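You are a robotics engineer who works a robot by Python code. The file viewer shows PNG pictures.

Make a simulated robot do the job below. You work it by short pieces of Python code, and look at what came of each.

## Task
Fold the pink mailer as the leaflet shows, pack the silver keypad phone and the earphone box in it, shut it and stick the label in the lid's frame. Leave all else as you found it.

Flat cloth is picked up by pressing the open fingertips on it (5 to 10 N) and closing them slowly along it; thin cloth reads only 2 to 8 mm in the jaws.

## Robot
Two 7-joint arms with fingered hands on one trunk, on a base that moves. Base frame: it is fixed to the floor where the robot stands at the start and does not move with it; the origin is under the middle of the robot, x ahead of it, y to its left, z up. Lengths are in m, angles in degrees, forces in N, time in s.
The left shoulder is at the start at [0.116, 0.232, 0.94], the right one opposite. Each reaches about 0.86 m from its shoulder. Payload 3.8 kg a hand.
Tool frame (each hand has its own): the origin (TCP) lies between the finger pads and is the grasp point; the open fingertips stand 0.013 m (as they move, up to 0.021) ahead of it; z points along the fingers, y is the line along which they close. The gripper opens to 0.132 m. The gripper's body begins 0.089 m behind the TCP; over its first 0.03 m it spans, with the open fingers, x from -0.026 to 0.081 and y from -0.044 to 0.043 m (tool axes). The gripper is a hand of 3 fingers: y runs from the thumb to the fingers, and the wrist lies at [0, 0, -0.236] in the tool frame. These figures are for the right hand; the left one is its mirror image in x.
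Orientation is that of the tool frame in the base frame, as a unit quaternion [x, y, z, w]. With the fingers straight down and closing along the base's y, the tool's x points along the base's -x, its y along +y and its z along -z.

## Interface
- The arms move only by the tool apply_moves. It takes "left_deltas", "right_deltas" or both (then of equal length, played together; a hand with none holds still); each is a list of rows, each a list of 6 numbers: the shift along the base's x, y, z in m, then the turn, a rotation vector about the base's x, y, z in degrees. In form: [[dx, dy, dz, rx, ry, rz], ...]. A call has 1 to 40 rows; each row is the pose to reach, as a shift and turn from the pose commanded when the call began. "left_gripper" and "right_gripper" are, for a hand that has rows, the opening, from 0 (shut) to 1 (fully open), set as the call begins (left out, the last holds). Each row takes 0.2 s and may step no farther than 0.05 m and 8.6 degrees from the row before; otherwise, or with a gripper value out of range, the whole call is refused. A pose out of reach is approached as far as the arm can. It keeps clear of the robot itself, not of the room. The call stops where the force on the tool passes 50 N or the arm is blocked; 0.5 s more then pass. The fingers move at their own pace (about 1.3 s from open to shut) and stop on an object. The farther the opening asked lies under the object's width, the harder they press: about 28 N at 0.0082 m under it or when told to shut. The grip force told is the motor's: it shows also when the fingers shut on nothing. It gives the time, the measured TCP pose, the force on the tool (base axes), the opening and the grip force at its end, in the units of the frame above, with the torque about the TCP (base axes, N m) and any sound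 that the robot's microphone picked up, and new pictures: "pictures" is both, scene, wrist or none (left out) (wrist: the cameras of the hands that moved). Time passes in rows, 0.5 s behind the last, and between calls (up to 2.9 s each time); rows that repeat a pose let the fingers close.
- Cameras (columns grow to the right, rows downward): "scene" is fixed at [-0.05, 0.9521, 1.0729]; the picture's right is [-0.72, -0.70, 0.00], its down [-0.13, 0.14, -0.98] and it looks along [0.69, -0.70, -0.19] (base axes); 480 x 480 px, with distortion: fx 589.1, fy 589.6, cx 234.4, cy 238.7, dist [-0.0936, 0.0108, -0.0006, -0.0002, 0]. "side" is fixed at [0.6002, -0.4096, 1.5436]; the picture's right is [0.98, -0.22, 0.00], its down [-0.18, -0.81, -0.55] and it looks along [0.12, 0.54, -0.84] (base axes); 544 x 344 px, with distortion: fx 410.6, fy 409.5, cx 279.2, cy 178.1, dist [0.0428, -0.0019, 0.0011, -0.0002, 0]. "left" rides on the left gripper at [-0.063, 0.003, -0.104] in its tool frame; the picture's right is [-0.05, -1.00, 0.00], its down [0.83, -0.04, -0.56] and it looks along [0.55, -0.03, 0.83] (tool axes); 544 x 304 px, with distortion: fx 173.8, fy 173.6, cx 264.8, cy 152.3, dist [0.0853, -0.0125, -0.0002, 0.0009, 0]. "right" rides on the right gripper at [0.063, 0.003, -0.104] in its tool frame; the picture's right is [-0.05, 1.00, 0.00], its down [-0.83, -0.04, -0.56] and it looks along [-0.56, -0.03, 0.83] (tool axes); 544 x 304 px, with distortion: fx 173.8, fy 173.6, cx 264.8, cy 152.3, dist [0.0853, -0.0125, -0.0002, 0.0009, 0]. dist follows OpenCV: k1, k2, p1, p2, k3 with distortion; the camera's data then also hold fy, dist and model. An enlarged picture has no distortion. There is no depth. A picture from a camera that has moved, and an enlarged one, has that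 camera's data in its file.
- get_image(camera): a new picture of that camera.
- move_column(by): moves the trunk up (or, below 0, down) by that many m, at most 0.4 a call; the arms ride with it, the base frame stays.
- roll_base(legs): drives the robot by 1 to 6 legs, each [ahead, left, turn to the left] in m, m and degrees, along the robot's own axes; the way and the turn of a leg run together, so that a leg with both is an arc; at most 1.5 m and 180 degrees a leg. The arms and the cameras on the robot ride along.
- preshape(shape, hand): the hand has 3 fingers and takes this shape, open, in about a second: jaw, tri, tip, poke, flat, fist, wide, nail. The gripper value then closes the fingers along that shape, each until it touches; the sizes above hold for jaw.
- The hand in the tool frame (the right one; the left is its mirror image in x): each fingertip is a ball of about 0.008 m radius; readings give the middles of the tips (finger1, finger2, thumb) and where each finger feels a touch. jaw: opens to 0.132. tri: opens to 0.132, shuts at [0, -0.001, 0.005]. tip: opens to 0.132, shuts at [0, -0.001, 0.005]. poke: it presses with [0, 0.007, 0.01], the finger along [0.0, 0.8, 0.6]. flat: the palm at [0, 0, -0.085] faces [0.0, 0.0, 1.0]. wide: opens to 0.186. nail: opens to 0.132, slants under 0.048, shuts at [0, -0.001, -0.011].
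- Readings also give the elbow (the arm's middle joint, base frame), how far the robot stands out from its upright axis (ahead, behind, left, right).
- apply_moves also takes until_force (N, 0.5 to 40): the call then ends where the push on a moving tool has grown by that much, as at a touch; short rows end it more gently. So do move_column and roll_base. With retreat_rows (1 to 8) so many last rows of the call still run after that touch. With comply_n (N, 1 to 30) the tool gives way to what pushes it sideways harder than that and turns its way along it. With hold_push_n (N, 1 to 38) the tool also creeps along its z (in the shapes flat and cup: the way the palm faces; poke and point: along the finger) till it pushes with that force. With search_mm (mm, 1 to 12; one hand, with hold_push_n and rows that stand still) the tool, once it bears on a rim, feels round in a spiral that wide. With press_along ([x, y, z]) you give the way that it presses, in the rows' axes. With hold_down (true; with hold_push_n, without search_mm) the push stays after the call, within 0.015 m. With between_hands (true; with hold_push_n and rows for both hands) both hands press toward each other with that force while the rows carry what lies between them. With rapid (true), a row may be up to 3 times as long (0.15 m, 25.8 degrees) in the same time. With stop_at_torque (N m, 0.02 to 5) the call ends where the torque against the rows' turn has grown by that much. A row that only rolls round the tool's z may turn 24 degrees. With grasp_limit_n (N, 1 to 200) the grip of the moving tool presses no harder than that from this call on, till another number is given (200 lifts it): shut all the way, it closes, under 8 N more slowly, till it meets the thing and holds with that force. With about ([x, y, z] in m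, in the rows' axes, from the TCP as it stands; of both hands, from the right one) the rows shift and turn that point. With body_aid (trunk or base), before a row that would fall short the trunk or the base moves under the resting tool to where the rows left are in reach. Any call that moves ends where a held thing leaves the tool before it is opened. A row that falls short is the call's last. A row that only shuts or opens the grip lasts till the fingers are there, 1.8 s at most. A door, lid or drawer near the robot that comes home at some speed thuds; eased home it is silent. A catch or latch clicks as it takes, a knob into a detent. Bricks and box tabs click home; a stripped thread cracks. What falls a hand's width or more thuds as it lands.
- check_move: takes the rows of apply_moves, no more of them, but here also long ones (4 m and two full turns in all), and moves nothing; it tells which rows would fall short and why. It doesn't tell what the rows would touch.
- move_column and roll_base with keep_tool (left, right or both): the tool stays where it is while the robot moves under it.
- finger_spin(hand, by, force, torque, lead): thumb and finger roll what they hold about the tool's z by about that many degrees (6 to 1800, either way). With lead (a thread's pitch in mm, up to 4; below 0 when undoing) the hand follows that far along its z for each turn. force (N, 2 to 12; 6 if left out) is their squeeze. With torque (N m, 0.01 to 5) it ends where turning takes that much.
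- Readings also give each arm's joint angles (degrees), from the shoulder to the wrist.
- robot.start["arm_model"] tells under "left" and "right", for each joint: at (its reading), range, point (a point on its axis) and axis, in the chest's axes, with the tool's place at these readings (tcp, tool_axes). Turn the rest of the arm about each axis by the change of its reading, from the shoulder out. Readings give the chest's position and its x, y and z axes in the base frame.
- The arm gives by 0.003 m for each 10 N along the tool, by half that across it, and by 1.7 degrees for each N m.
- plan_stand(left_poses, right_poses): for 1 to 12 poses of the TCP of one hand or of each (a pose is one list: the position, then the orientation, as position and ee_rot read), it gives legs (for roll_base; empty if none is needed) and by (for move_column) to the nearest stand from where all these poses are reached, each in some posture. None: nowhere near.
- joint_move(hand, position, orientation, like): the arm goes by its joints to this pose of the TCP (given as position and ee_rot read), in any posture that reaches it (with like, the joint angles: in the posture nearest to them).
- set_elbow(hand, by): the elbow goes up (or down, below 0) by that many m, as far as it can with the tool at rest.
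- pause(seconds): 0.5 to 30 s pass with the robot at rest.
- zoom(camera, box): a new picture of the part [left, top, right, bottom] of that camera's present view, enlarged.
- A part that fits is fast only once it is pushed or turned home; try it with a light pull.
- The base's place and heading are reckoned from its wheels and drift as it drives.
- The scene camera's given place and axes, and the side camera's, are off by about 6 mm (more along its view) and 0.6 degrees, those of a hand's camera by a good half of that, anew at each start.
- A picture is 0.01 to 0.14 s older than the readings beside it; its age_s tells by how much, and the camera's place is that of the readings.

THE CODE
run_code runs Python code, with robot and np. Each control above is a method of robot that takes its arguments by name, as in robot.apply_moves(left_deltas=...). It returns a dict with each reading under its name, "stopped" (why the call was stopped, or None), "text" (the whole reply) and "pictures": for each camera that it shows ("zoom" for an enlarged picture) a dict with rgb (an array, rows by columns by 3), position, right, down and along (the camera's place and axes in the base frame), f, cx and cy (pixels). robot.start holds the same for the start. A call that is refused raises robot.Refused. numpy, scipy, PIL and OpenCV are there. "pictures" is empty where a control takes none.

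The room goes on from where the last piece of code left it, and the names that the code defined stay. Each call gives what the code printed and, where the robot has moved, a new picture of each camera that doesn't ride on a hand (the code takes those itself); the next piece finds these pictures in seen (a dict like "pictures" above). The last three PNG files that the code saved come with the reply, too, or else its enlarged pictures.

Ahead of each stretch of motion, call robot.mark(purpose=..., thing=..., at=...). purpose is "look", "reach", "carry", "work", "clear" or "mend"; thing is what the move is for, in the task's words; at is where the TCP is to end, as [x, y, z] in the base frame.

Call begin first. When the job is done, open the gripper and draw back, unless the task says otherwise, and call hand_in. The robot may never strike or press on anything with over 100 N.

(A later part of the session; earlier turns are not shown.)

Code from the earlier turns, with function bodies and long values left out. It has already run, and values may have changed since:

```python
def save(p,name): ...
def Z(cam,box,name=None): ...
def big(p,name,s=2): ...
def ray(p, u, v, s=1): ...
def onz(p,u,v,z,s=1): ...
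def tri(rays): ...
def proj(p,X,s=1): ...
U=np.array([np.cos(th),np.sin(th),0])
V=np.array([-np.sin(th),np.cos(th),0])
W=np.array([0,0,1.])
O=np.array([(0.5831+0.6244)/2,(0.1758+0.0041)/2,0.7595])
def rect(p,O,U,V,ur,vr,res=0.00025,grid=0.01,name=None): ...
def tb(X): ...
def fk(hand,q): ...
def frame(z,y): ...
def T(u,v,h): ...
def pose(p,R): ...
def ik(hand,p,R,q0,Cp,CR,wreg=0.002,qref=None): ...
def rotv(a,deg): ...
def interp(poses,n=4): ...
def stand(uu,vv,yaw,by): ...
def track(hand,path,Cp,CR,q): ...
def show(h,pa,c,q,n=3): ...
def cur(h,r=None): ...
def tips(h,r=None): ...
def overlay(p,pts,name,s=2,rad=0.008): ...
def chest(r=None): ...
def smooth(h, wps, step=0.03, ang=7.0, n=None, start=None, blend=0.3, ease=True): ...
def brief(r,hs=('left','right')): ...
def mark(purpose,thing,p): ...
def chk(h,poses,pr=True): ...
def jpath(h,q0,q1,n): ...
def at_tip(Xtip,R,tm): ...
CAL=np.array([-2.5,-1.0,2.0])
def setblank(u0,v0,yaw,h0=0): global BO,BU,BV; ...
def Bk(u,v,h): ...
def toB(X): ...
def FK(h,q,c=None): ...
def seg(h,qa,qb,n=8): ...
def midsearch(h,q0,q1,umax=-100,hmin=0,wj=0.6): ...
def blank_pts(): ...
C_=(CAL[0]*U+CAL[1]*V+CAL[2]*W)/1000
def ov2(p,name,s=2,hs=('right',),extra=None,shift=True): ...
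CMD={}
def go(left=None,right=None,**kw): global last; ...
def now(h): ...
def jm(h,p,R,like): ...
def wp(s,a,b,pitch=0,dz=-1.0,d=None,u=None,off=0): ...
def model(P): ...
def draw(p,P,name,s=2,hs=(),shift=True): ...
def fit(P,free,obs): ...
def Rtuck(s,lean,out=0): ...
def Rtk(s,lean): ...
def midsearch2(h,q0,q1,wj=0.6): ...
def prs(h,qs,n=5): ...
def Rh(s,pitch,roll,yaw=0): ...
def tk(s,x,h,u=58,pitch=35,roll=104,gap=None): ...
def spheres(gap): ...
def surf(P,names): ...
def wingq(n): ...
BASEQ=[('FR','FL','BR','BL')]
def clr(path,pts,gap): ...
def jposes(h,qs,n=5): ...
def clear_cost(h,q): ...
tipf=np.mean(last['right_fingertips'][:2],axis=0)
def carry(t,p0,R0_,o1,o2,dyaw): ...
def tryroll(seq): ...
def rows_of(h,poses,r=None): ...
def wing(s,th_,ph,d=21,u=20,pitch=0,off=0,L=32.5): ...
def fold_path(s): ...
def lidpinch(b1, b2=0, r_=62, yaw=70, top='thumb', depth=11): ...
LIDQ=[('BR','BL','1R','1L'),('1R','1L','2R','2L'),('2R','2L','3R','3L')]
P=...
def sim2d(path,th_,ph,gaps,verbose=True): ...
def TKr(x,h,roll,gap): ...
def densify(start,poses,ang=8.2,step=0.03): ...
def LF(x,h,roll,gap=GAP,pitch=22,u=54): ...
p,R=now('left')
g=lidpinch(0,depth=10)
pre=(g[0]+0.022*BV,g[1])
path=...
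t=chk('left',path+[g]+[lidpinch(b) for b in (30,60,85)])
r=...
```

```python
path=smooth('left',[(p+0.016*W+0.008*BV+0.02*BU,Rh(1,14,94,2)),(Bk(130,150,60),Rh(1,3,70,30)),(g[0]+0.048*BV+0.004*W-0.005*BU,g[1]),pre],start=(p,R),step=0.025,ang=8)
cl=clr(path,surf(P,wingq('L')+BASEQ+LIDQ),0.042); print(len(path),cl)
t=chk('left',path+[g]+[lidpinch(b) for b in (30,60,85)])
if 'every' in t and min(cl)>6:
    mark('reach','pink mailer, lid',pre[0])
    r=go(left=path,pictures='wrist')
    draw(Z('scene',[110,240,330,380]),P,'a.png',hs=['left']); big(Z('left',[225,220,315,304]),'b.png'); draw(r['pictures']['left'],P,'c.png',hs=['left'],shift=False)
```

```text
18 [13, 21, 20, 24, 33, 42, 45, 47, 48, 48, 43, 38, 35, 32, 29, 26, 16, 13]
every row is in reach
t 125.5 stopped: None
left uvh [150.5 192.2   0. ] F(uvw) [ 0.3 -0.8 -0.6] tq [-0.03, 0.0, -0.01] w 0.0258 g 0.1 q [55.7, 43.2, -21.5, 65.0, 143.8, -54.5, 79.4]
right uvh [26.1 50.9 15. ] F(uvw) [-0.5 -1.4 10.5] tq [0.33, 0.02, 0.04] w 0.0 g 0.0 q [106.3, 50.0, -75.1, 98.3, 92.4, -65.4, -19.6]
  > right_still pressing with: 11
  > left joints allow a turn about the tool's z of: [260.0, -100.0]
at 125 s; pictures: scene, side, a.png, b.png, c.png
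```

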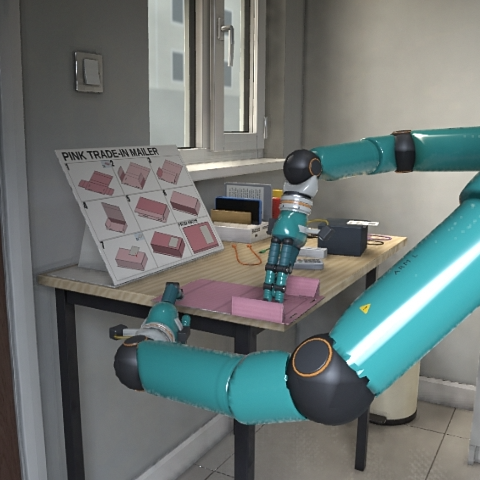

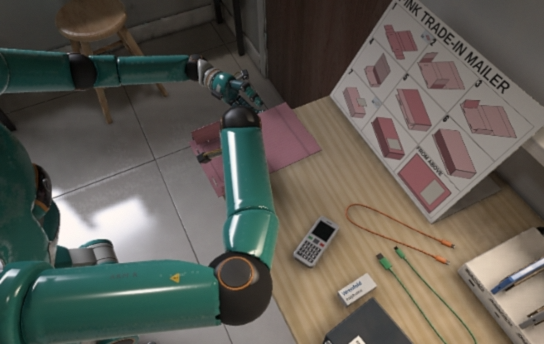

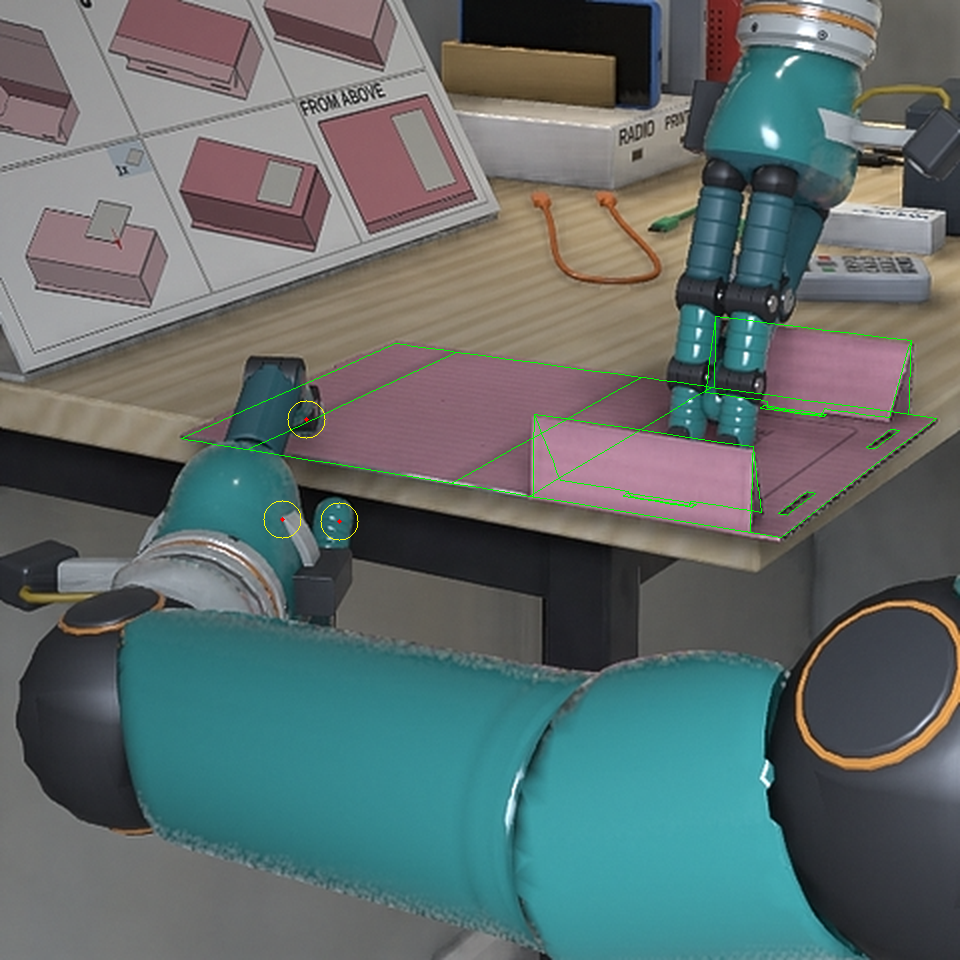

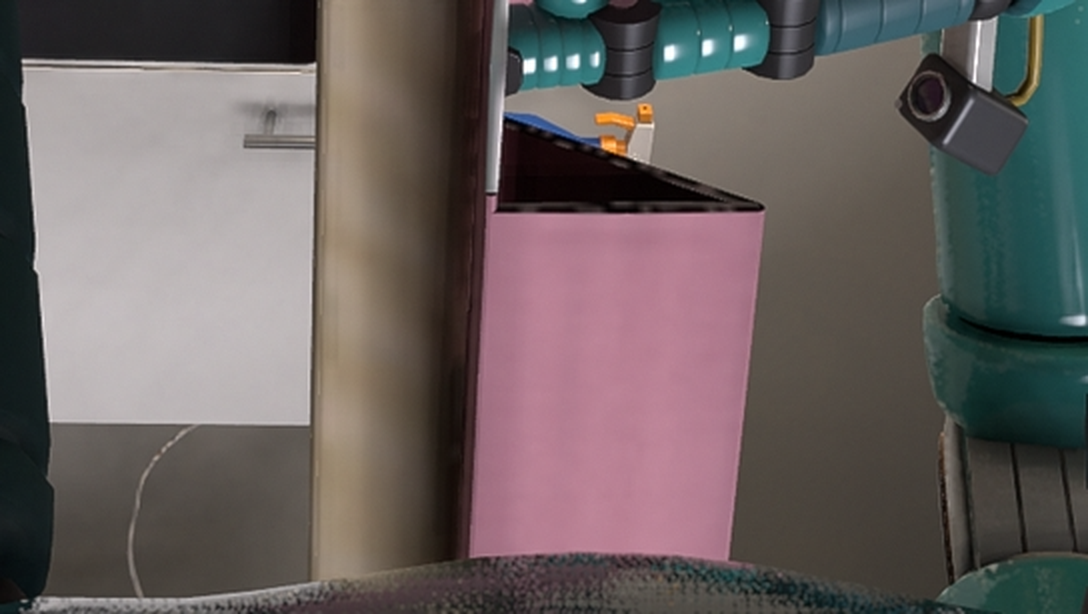

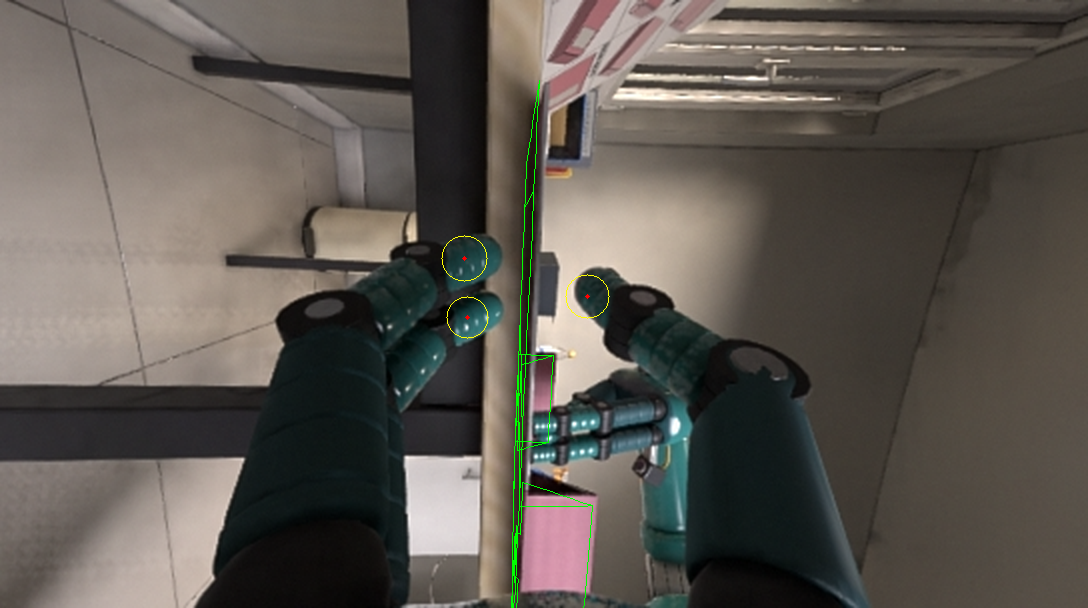

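```python
mark('reach','pink mailer, lid',g[0])
r=go(left=smooth('left',[g],start=now('left'),step=0.012))
r=go(left=[g]*2,left_gripper=0.0,grasp_limit_n=8); print(toB(cur('left')[0]),toB(g[0]))
if 'left_touch' in r['text'] or r['left_grip_width']<0.008:
    path=[lidpinch(b,depth=10) for b in (0,2,6,12,19,27,35,43,51,59,67,74,79,82)]
    mark('work','pink mailer, lid',path[-1][0])
    r=go(left=path)
P.update(b1=82)
draw(Z('scene',[150,170,350,370]),P,'a.png',hs=['left']); draw(Z('side',[140,50,330,220]),P,'b.png',hs=['left'])
```

```text
t 126.6 stopped: None
left uvh [152.5 171.9  -0.3] F(uvw) [ 1.   3.2 -0.1] tq [0.08, -0.01, -0.04] w 0.0262 g 0.1 q [55.5, 39.8, -19.2, 66.1, 138.6, -53.2, 81.7]
right uvh [25.8 49.3 14.7] F(uvw) [-1.4 -1.8 11.6] tq [0.31, 0.03, 0.06] w 0.0 g 0.0 q [106.2, 50.0, -75.1, 98.3, 92.4, -65.4, -19.7]
  > left_touch: [-, [0.0161, 0.0204, 0.0138], -]
  > right_still pressing with: 11
  > left joints allow a turn about the tool's z of: [260.0, -100.0]
t 128.7 stopped: None
left uvh [152.  171.9  -1.7] F(uvw) [1.3 3.3 0.1] tq [0.0, 0.01, 0.0] w 0.0 g 7.5 q [55.5, 39.8, -19.3, 66.1, 138.6, -53.2, 81.7]
right uvh [25.8 49.2 14.7] F(uvw) [-0.7 -1.7 11.3] tq [0.29, 0.02, 0.01] w 0.0 g 0.1 q [106.2, 50.0, -75.1, 98.3, 92.4, -65.4, -19.7]
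  > left_mean force: [-0.82, 3.3, -0.38]
  > left_touch: [[-0.0121, -0.0007, 0.006], [0.0139, 0.0019, 0.0095], [-0.0001, -0.0033, 0.0036]]
  > right_mean force: [-0.26, -1.62, 11.28]
  > right_still pressing with: 11
  > left joints allow a turn about the tool's z of: [260.0, -100.0]
[201.6715  80.7799  -3.7   ] [201.4609  82.2286  -0.8   ]
t 131.9 stopped: None
left uvh [ 71.6 167.5  95.2] F(uvw) [ 0.3  1.5 -4.7] tq [0.06, 0.03, 0.04] w 0.0 g 8.2 q [51.6, 29.0, 1.2, 72.5, 134.7, -78.6, 9.7]
right uvh [25.7 49.8 14.9] F(uvw) [-0.5 -0.7 11.6] tq [0.32, 0.02, 0.06] w 0.0 g 0.0 q [106.2, 50.0, -75.1, 98.4, 92.4, -65.4, -19.7]
  > left_touch: [[-0.0109, -0.0013, 0.0047], [0.0124, 0.001, 0.0052], [-0.0009, -0.0019, 0.004]]
  > right_still pressing with: 11
  > left joints allow a turn about the tool's z of: [190.0, -180.0]
at 132 s; pictures: scene, side, a.png, b.png
```

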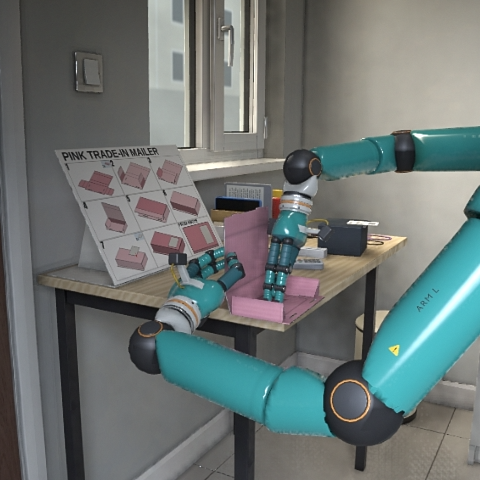

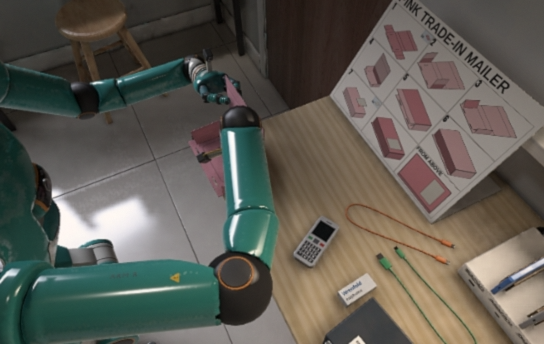

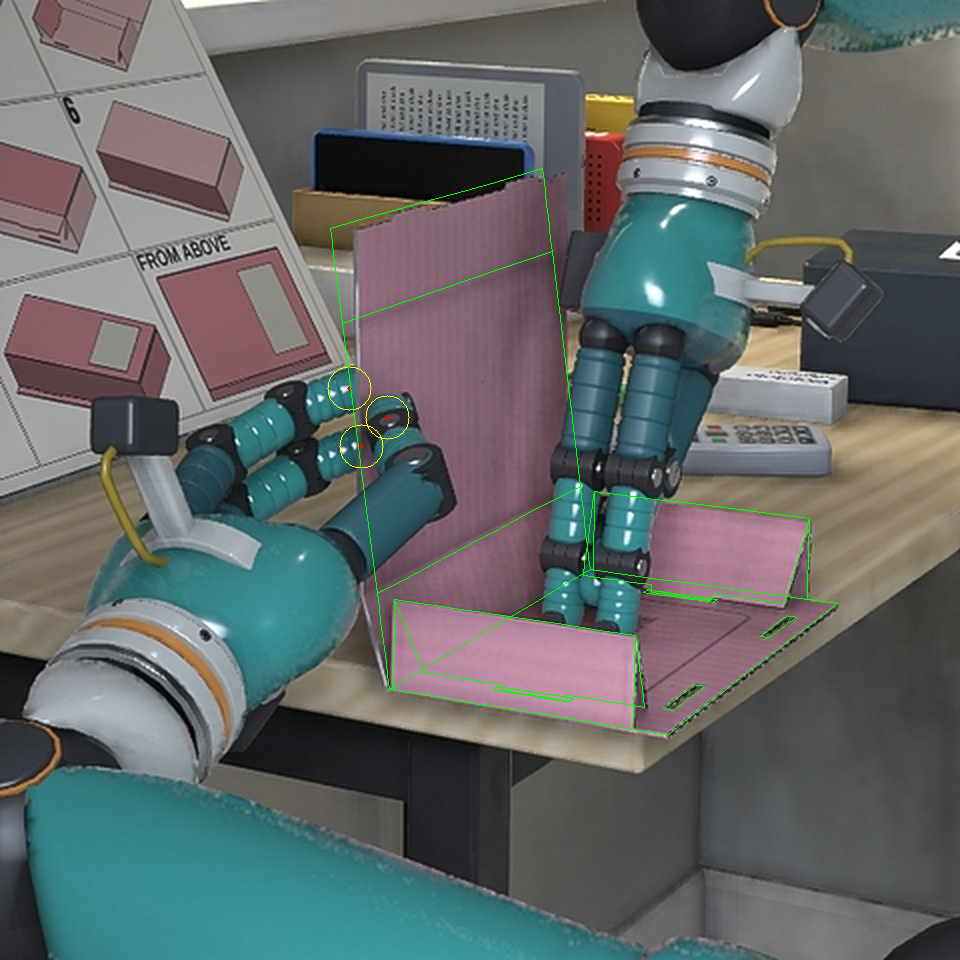

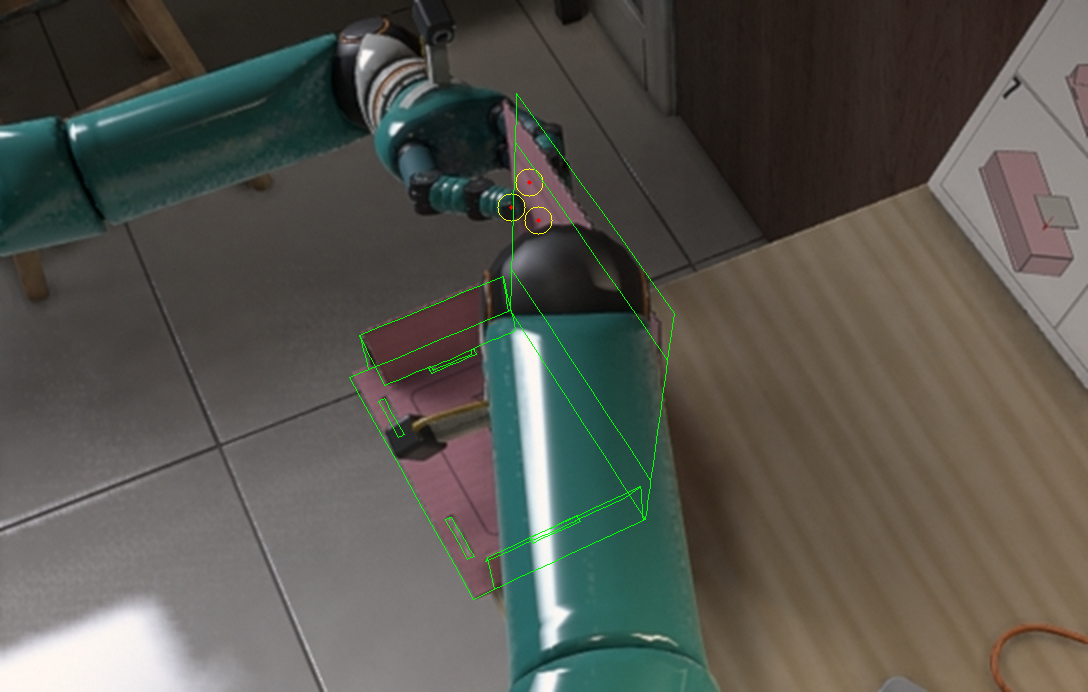

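```python
path=[lidpinch(b,depth=10) for b in (80,75,69,64,61)]; path=[(p_-0.001*W,R_) for p_,R_ in path]
e_=path[-1]; wait=(e_[0]+0.035*BV,e_[1])
mark('clear','pink mailer, lid',wait[0])
r=go(left=path+smooth('left',[wait],start=e_,step=0.015),left_gripper=0.14)
p0,R0_=cur('right'); CMD.pop('right',None); D=0.030*U-0.055*V
mark('work','pink mailer',p0+D)
r=go(right=[(p0+D*t,R0_) for t in (0,0.03,0.08,0.15,0.25,0.42,0.6,0.78,0.92,1)],hold_push_n=6,press_along=[0,0,-1],pictures='wrist')
P.update(u0=-12,v0=25.3,b1=50,b2=5)
A=Z('scene',[170,200,350,350]); draw(A,P,'a.png'); B=Z('side',[170,100,340,250]); draw(B,P,'b.png'); draw(r['pictures']['right'],P,'c.png',shift=False)
```

```text
t 133.9 stopped: None
left uvh [101.3 203.5  83.2] F(uvw) [-0.1  0.   0. ] tq [-0.01, -0.03, 0.01] w 0.0184 g 0.0 q [52.2, 33.8, -0.7, 67.7, 138.5, -75.1, 27.1]
right uvh [25.9 49.6 14.6] F(uvw) [-0.6 -0.6 11.6] tq [0.3, 0.04, 0.02] w 0.0 g 0.0 q [106.3, 50.0, -75.1, 98.3, 92.4, -65.4, -19.6]
  > right_still pressing with: 11
  > left joints allow a turn about the tool's z of: [210.0, -150.0]
t 136.3 stopped: None
left uvh [101.4 203.2  83.2] F(uvw) [0.4 0.4 0. ] tq [0.0, -0.01, 0.0] w 0.0184 g 0.1 q [52.2, 33.8, -0.7, 67.7, 138.5, -75.1, 27.1]
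right uvh [54.3 -3.6 15.3] F(uvw) [-1.6  1.   6.2] tq [0.18, 0.02, 0.04] w 0.0 g 0.1 q [103.7, 55.4, -72.8, 94.6, 96.3, -67.3, -29.9]
  > right joints allow a turn about the tool's z of: [200.0, -140.0]
at 136 s; pictures: scene, side, a.png, b.png, c.png
```

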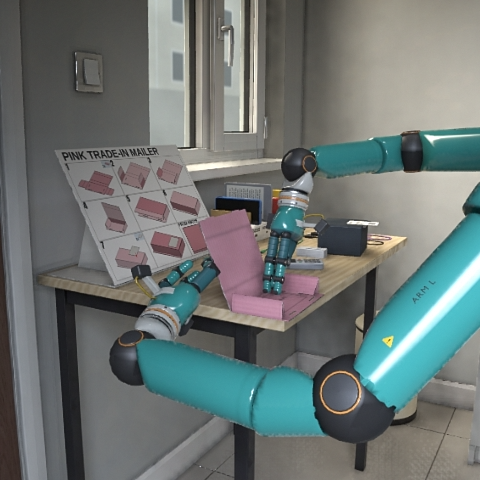

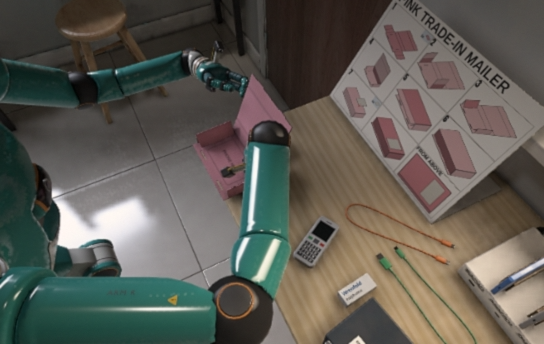

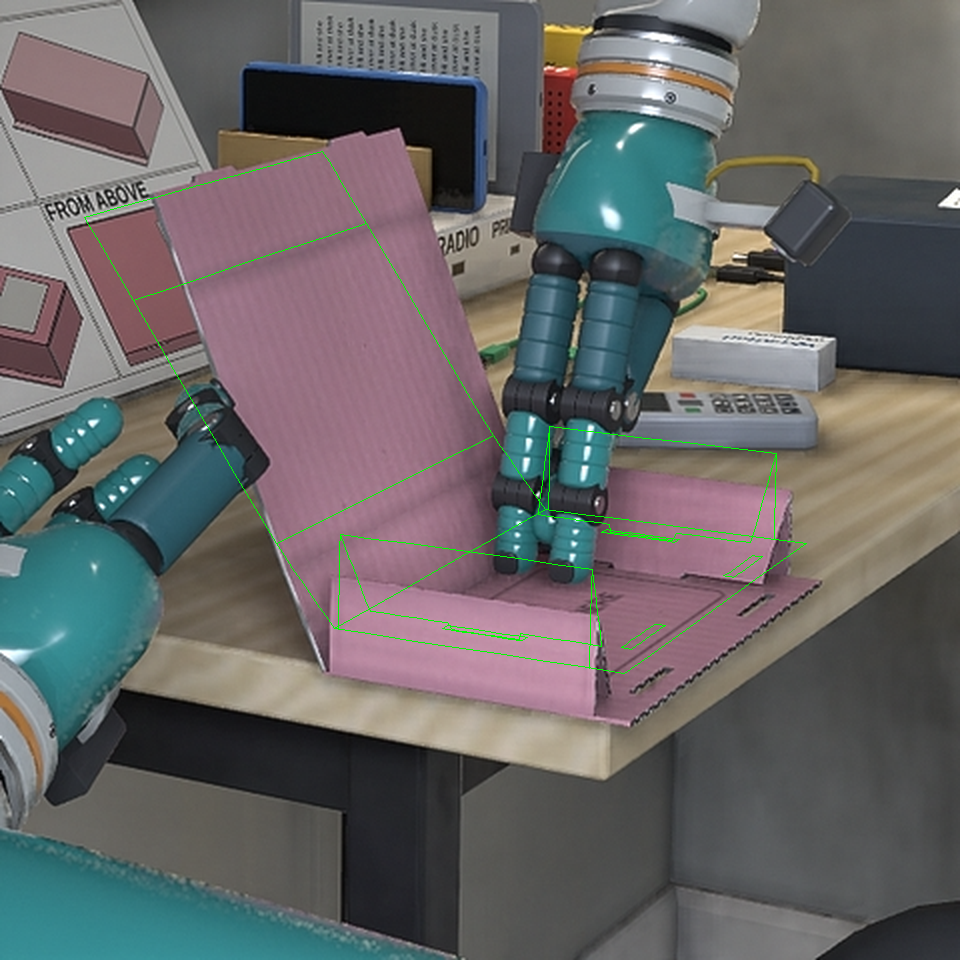

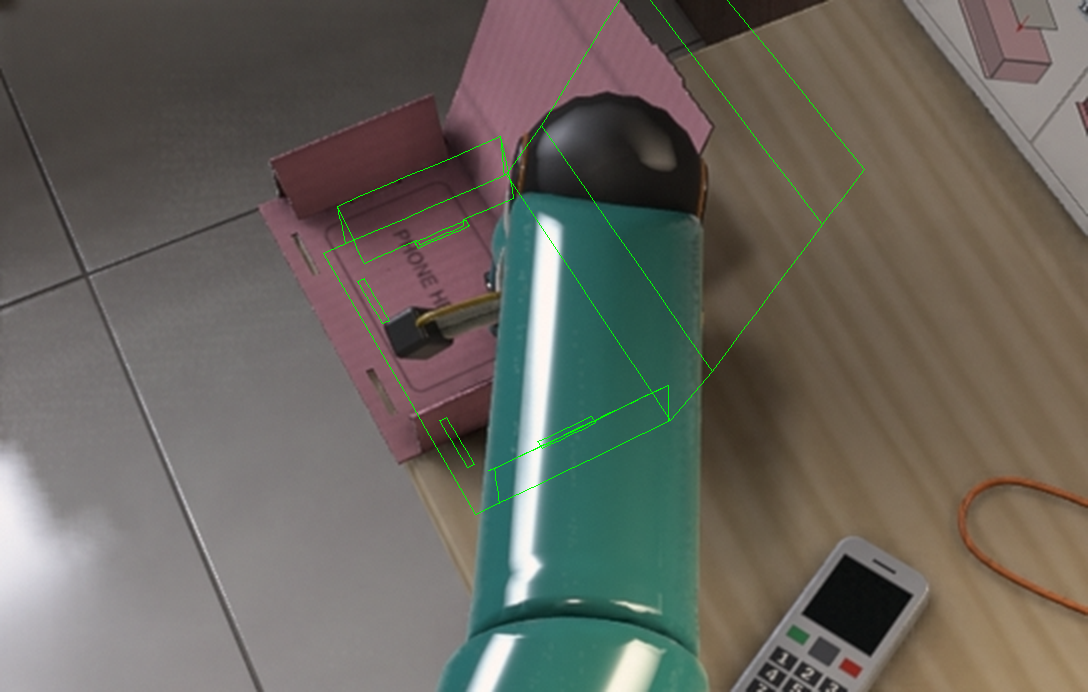

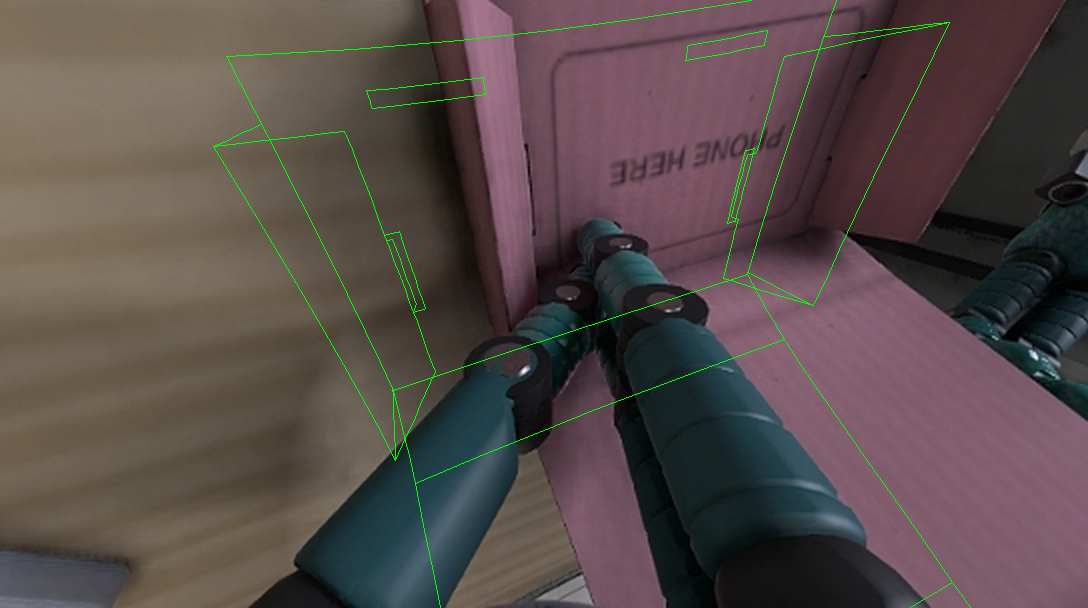

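```python
P=fit(P,['u0','v0','yaw','b1','b2'],[(A,2,'FL',(632,721)),(A,2,'FR',(822,581)),(A,2,'BL',(328,670)),(A,2,'3L',(156,197)),(A,2,'3R',(401,129)),(A,2,'1L',(283,566)),(B,2,'FL',(259,207)),(B,2,'FR',(399,463)),(B,2,'3R',(713,127))])
setblank(P['u0'],P['v0'],P['yaw']); print([toB(t) for t in tips('right')])
draw(A,P,'a.png',hs=['right']); draw(B,P,'b.png')
```

```text
{'u0': -34.3, 'v0': 66.5, 'yaw': 2.7, 'thR': 90, 'phR': 151, 'thL': 92, 'phL': 150, 'b1': 63.0, 'b2': 5.4} res mm [-1.2 -0.4 -0.1 -0.9 -0.5 -0.2 -1.1 -2.1 -0.4 -1.6  0.1  1.4 -1.1  1.8
 -1.2  1.  -0.1 -0.3]
[array([ 76.9664, -43.9141,   7.4523]), array([101.0725, -46.6532,   6.3923]), array([ 88.9468, -52.9831,  18.6136])]
at 136 s; pictures: a.png, b.png
```

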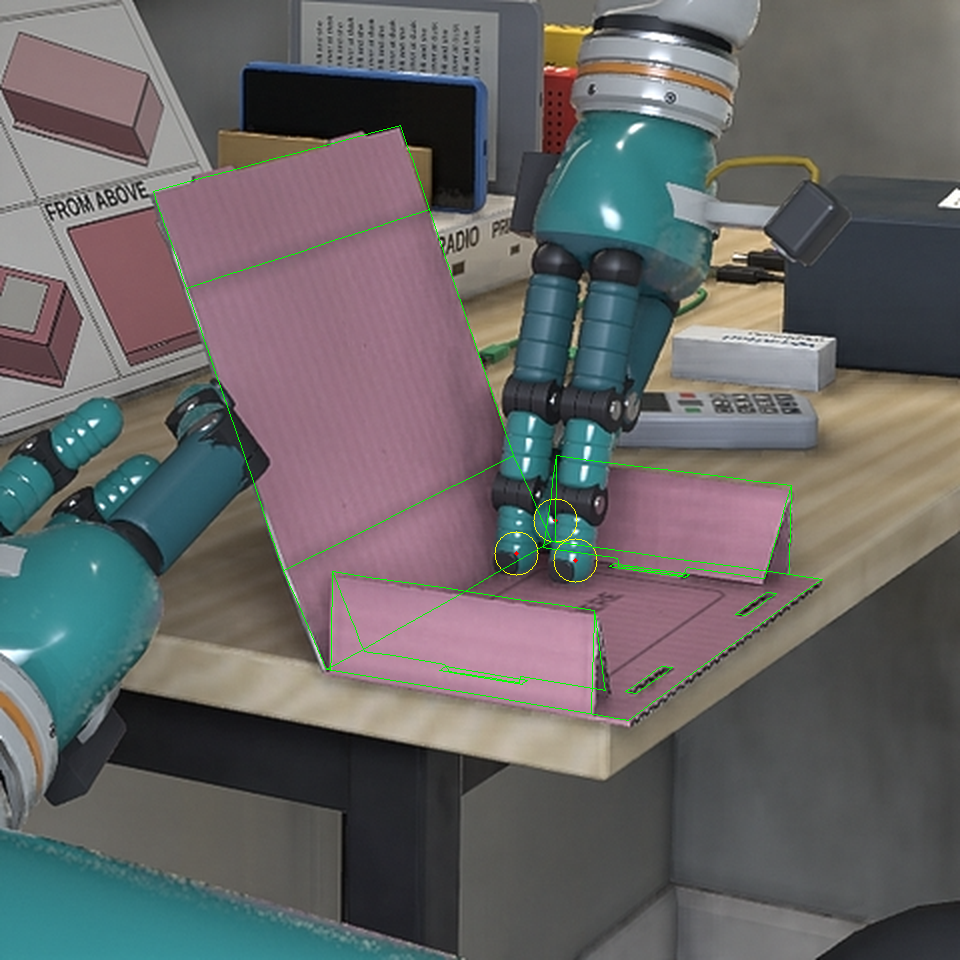

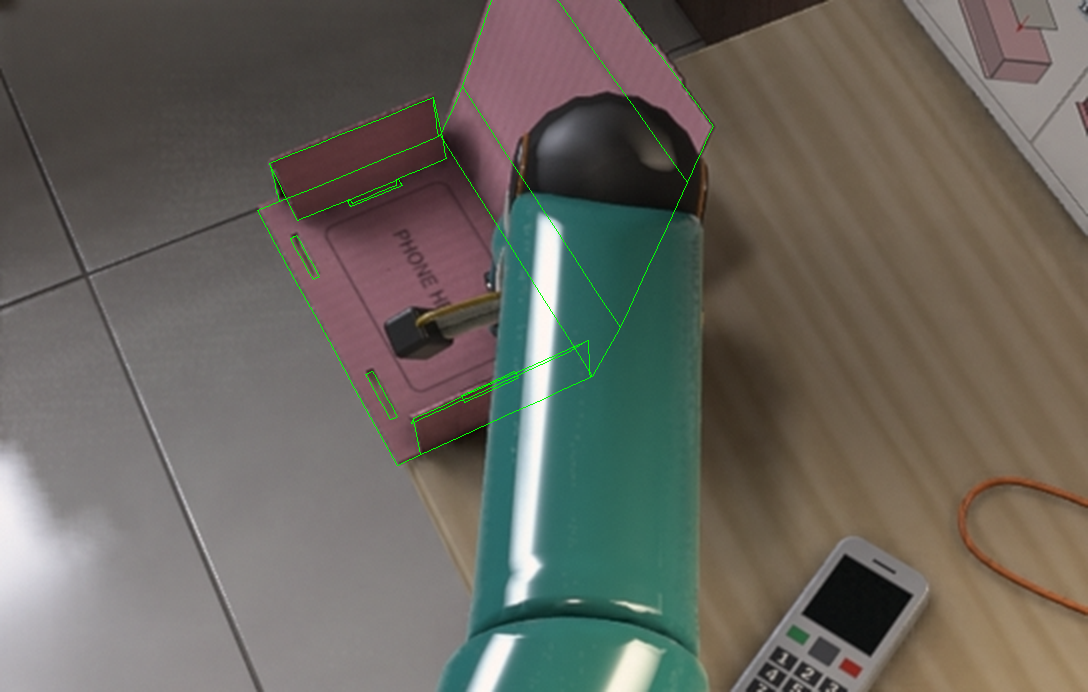

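```python
p0,R0_=cur('right'); RH=rotv(BU,26)@frame(-W,BV)
hp=at_tip(Bk(58,8,8),RH,tipf)
mark('mend','pink mailer',hp[0])
r=go(right=smooth('right',[(p0+0.007*W-0.008*BU+0.012*BV,R0_),(hp[0]+0.006*W,RH)],step=0.016))
r=go(right=[(hp[0]+W*h/1000,RH) for h in (2,-1,-4,-7)],until_force=4)
p0,R0_=cur('right'); D=0.024*U-0.042*V
mark('work','pink mailer',p0+D)
r=go(right=[(p0+D*t,R0_) for t in (0,0,0,0.04,0.15,0.32,0.52,0.72,0.9,1)],hold_push_n=9,press_along=[0,0,-1],pictures='wrist')
P.update(u0=P['u0']+24,v0=P['v0']-42)
A=Z('scene',[170,200,350,350]); draw(A,P,'a.png'); B=Z('side',[170,100,340,250]); draw(B,P,'b.png'); draw(r['pictures']['right'],P,'c.png',shift=False)
```

```text
t 137.9 stopped: None
left uvh [102.7 203.4  83.8] F(uvw) [ 0.9  0.4 -0.4] tq [-0.02, -0.03, 0.0] w 0.0184 g 0.0 q [52.2, 33.8, -0.7, 67.7, 138.5, -75.1, 27.1]
right uvh [23.  48.  16.7] F(uvw) [ 0.2 -0.7 -0.4] tq [0.04, -0.07, 0.0] w 0.0 g 0.2 q [102.5, 52.1, -71.6, 99.6, 93.6, -63.4, -24.3]
  > right joints allow a turn about the tool's z of: [200.0, -140.0]
t 139.0 stopped: stopped in row 3 (right hand): the force on the tool changed by as much as was asked; the commanded pose now lies on the row's line, as far along as the tool got
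left uvh [102.6 203.3  83.8] F(uvw) [ 0.7 -0.1 -0.4] tq [0.0, -0.04, -0.03] w 0.0184 g 0.0 q [52.2, 33.8, -0.7, 67.7, 138.5, -75.1, 27.1]
right uvh [23.3 49.2 15. ] F(uvw) [-0.3 -0.3  1.8] tq [0.03, 0.03, -0.02] w 0.0 g 0.0 q [102.1, 52.0, -71.5, 99.5, 93.4, -63.2, -24.4]
  > right joints allow a turn about the tool's z of: [200.0, -140.0]
  > stopped in row 3 (right hand): the force on the tool changed by as much as was asked; the commanded pose now lies on the row's line, as far along as the tool got
t 141.4 stopped: None
left uvh [102.2 203.5  84. ] F(uvw) [-0.1 -0.4 -0.6] tq [0.0, 0.03, 0.01] w 0.0184 g 0.0 q [52.2, 33.8, -0.7, 67.7, 138.5, -75.1, 27.1]
right uvh [47.6  9.7 12.8] F(uvw) [-0.8  2.3  9.2] tq [0.27, 0.06, 0.02] w 0.0 g 0.0 q [99.5, 55.9, -69.2, 96.0, 97.2, -64.0, -33.7]
  > right joints allow a turn about the tool's z of: [210.0, -140.0]
at 141 s; pictures: scene, side, a.png, b.png, c.png
```

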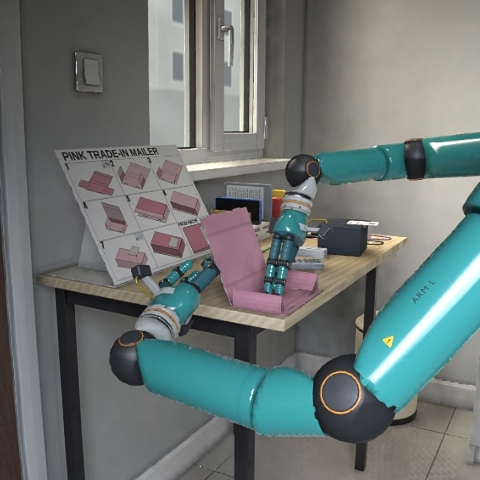

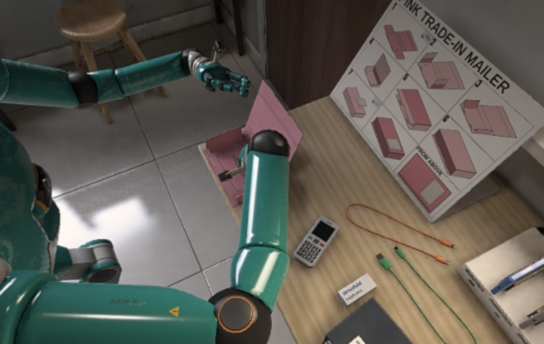

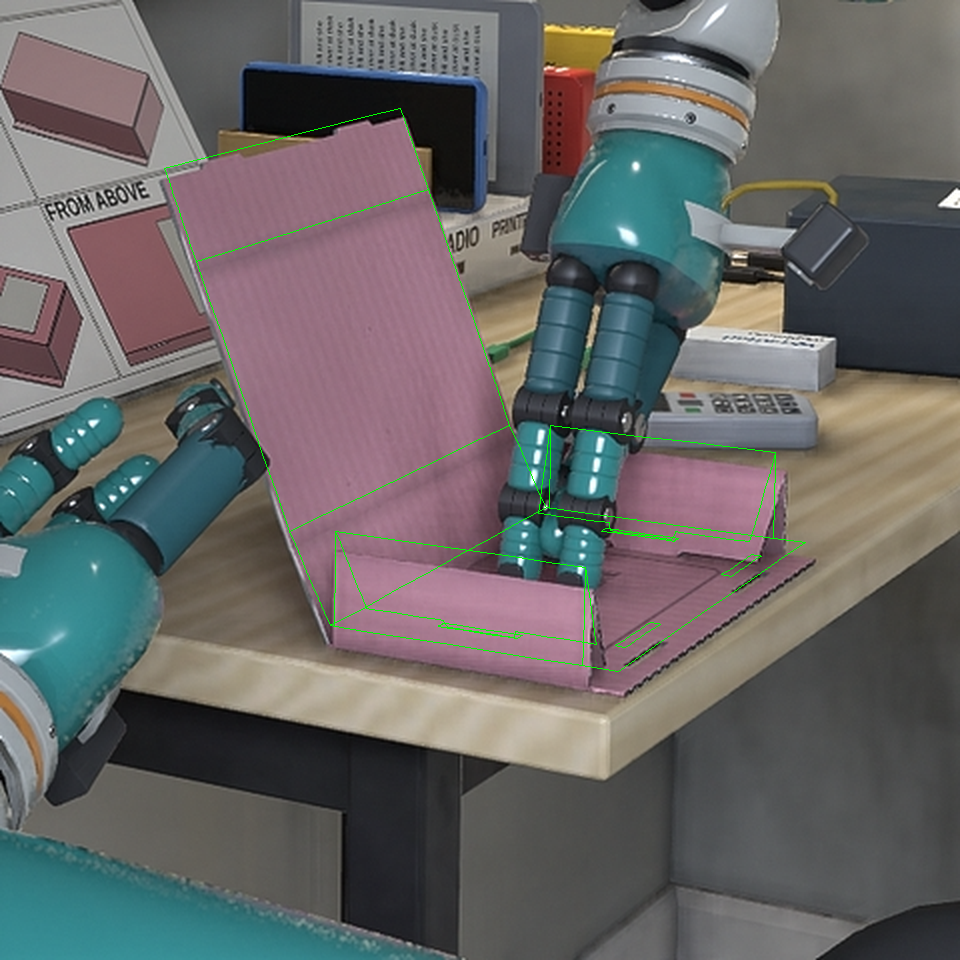

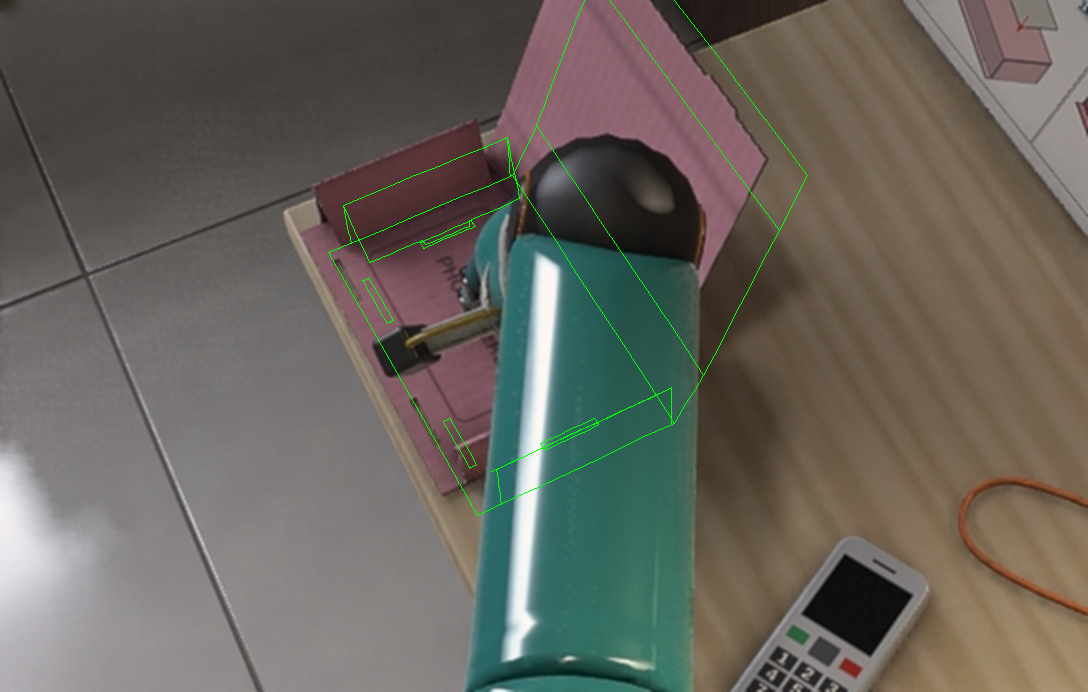

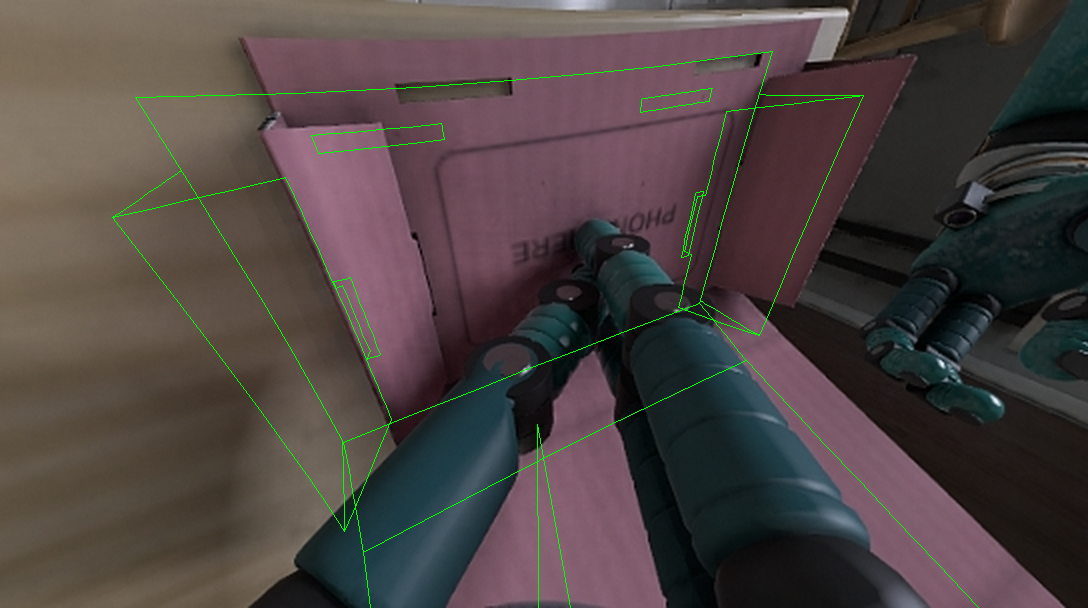

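```python
CMD.pop('right',None); p0,R0_=cur('right')
def Tc(u,v,h): return T(u+CAL[0],v+CAL[1],h)
Rp=frame(-W,rotv(W,28.5)@V); hov=(Tc(105,-200,75),Rp)
path=smooth('right',[(p0+0.062*W-0.008*U,R0_),(T(70,-110,95),frame(-W+0.12*V,rotv(W,18)@V)),hov],step=0.035,ang=7)
t=chk('right',path)
mark('reach','silver keypad phone',hov[0])
r=go(right=path)
last=robot.preshape(shape='jaw',hand='right'); brief(last,['right'])
Rc=robot.get_image(camera='right')['pictures']['right']
_=rect(Rc,O+W*0.015+C_*[1,1,0],U,V,(0.02,0.2),(-0.38,-0.12),name='a.png')
A=Z('scene',[170,200,350,350]); B=Z('side',[170,100,340,250]); P.update(u0=-20,v0=43); draw(A,P,'b.png'); draw(B,P,'c.png')
```

```text
every row is in reach
t 144.0 stopped: None
left uvh [102.7 203.4  83.8] F(uvw) [ 0.1 -0.2  0.7] tq [0.01, 0.01, 0.03] w 0.0184 g 0.0 q [52.2, 33.7, -0.7, 67.3, 138.5, -75.3, 26.8]
right uvh [ 103.8 -204.2   69. ] F(uvw) [ 0.7 -0.2 -0.4] tq [-0.02, 0.03, 0.02] w 0.0 g 0.1 q [108.3, 67.2, -72.5, 85.3, 93.0, -89.3, -75.1]
  > right joints allow a turn about the tool's z of: [240.0, -90.0]
t 144.9 stopped: None
right uvh [ 103.7 -203.9   69.1] F(uvw) [ 0.4 -0.1 -0.3] tq [0.01, -0.01, 0.0] w 0.132 g 0.0 q [108.4, 67.2, -72.5, 85.4, 93.0, -89.3, -75.0]
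at 145 s; pictures: scene, side, a.png, b.png, c.png
```

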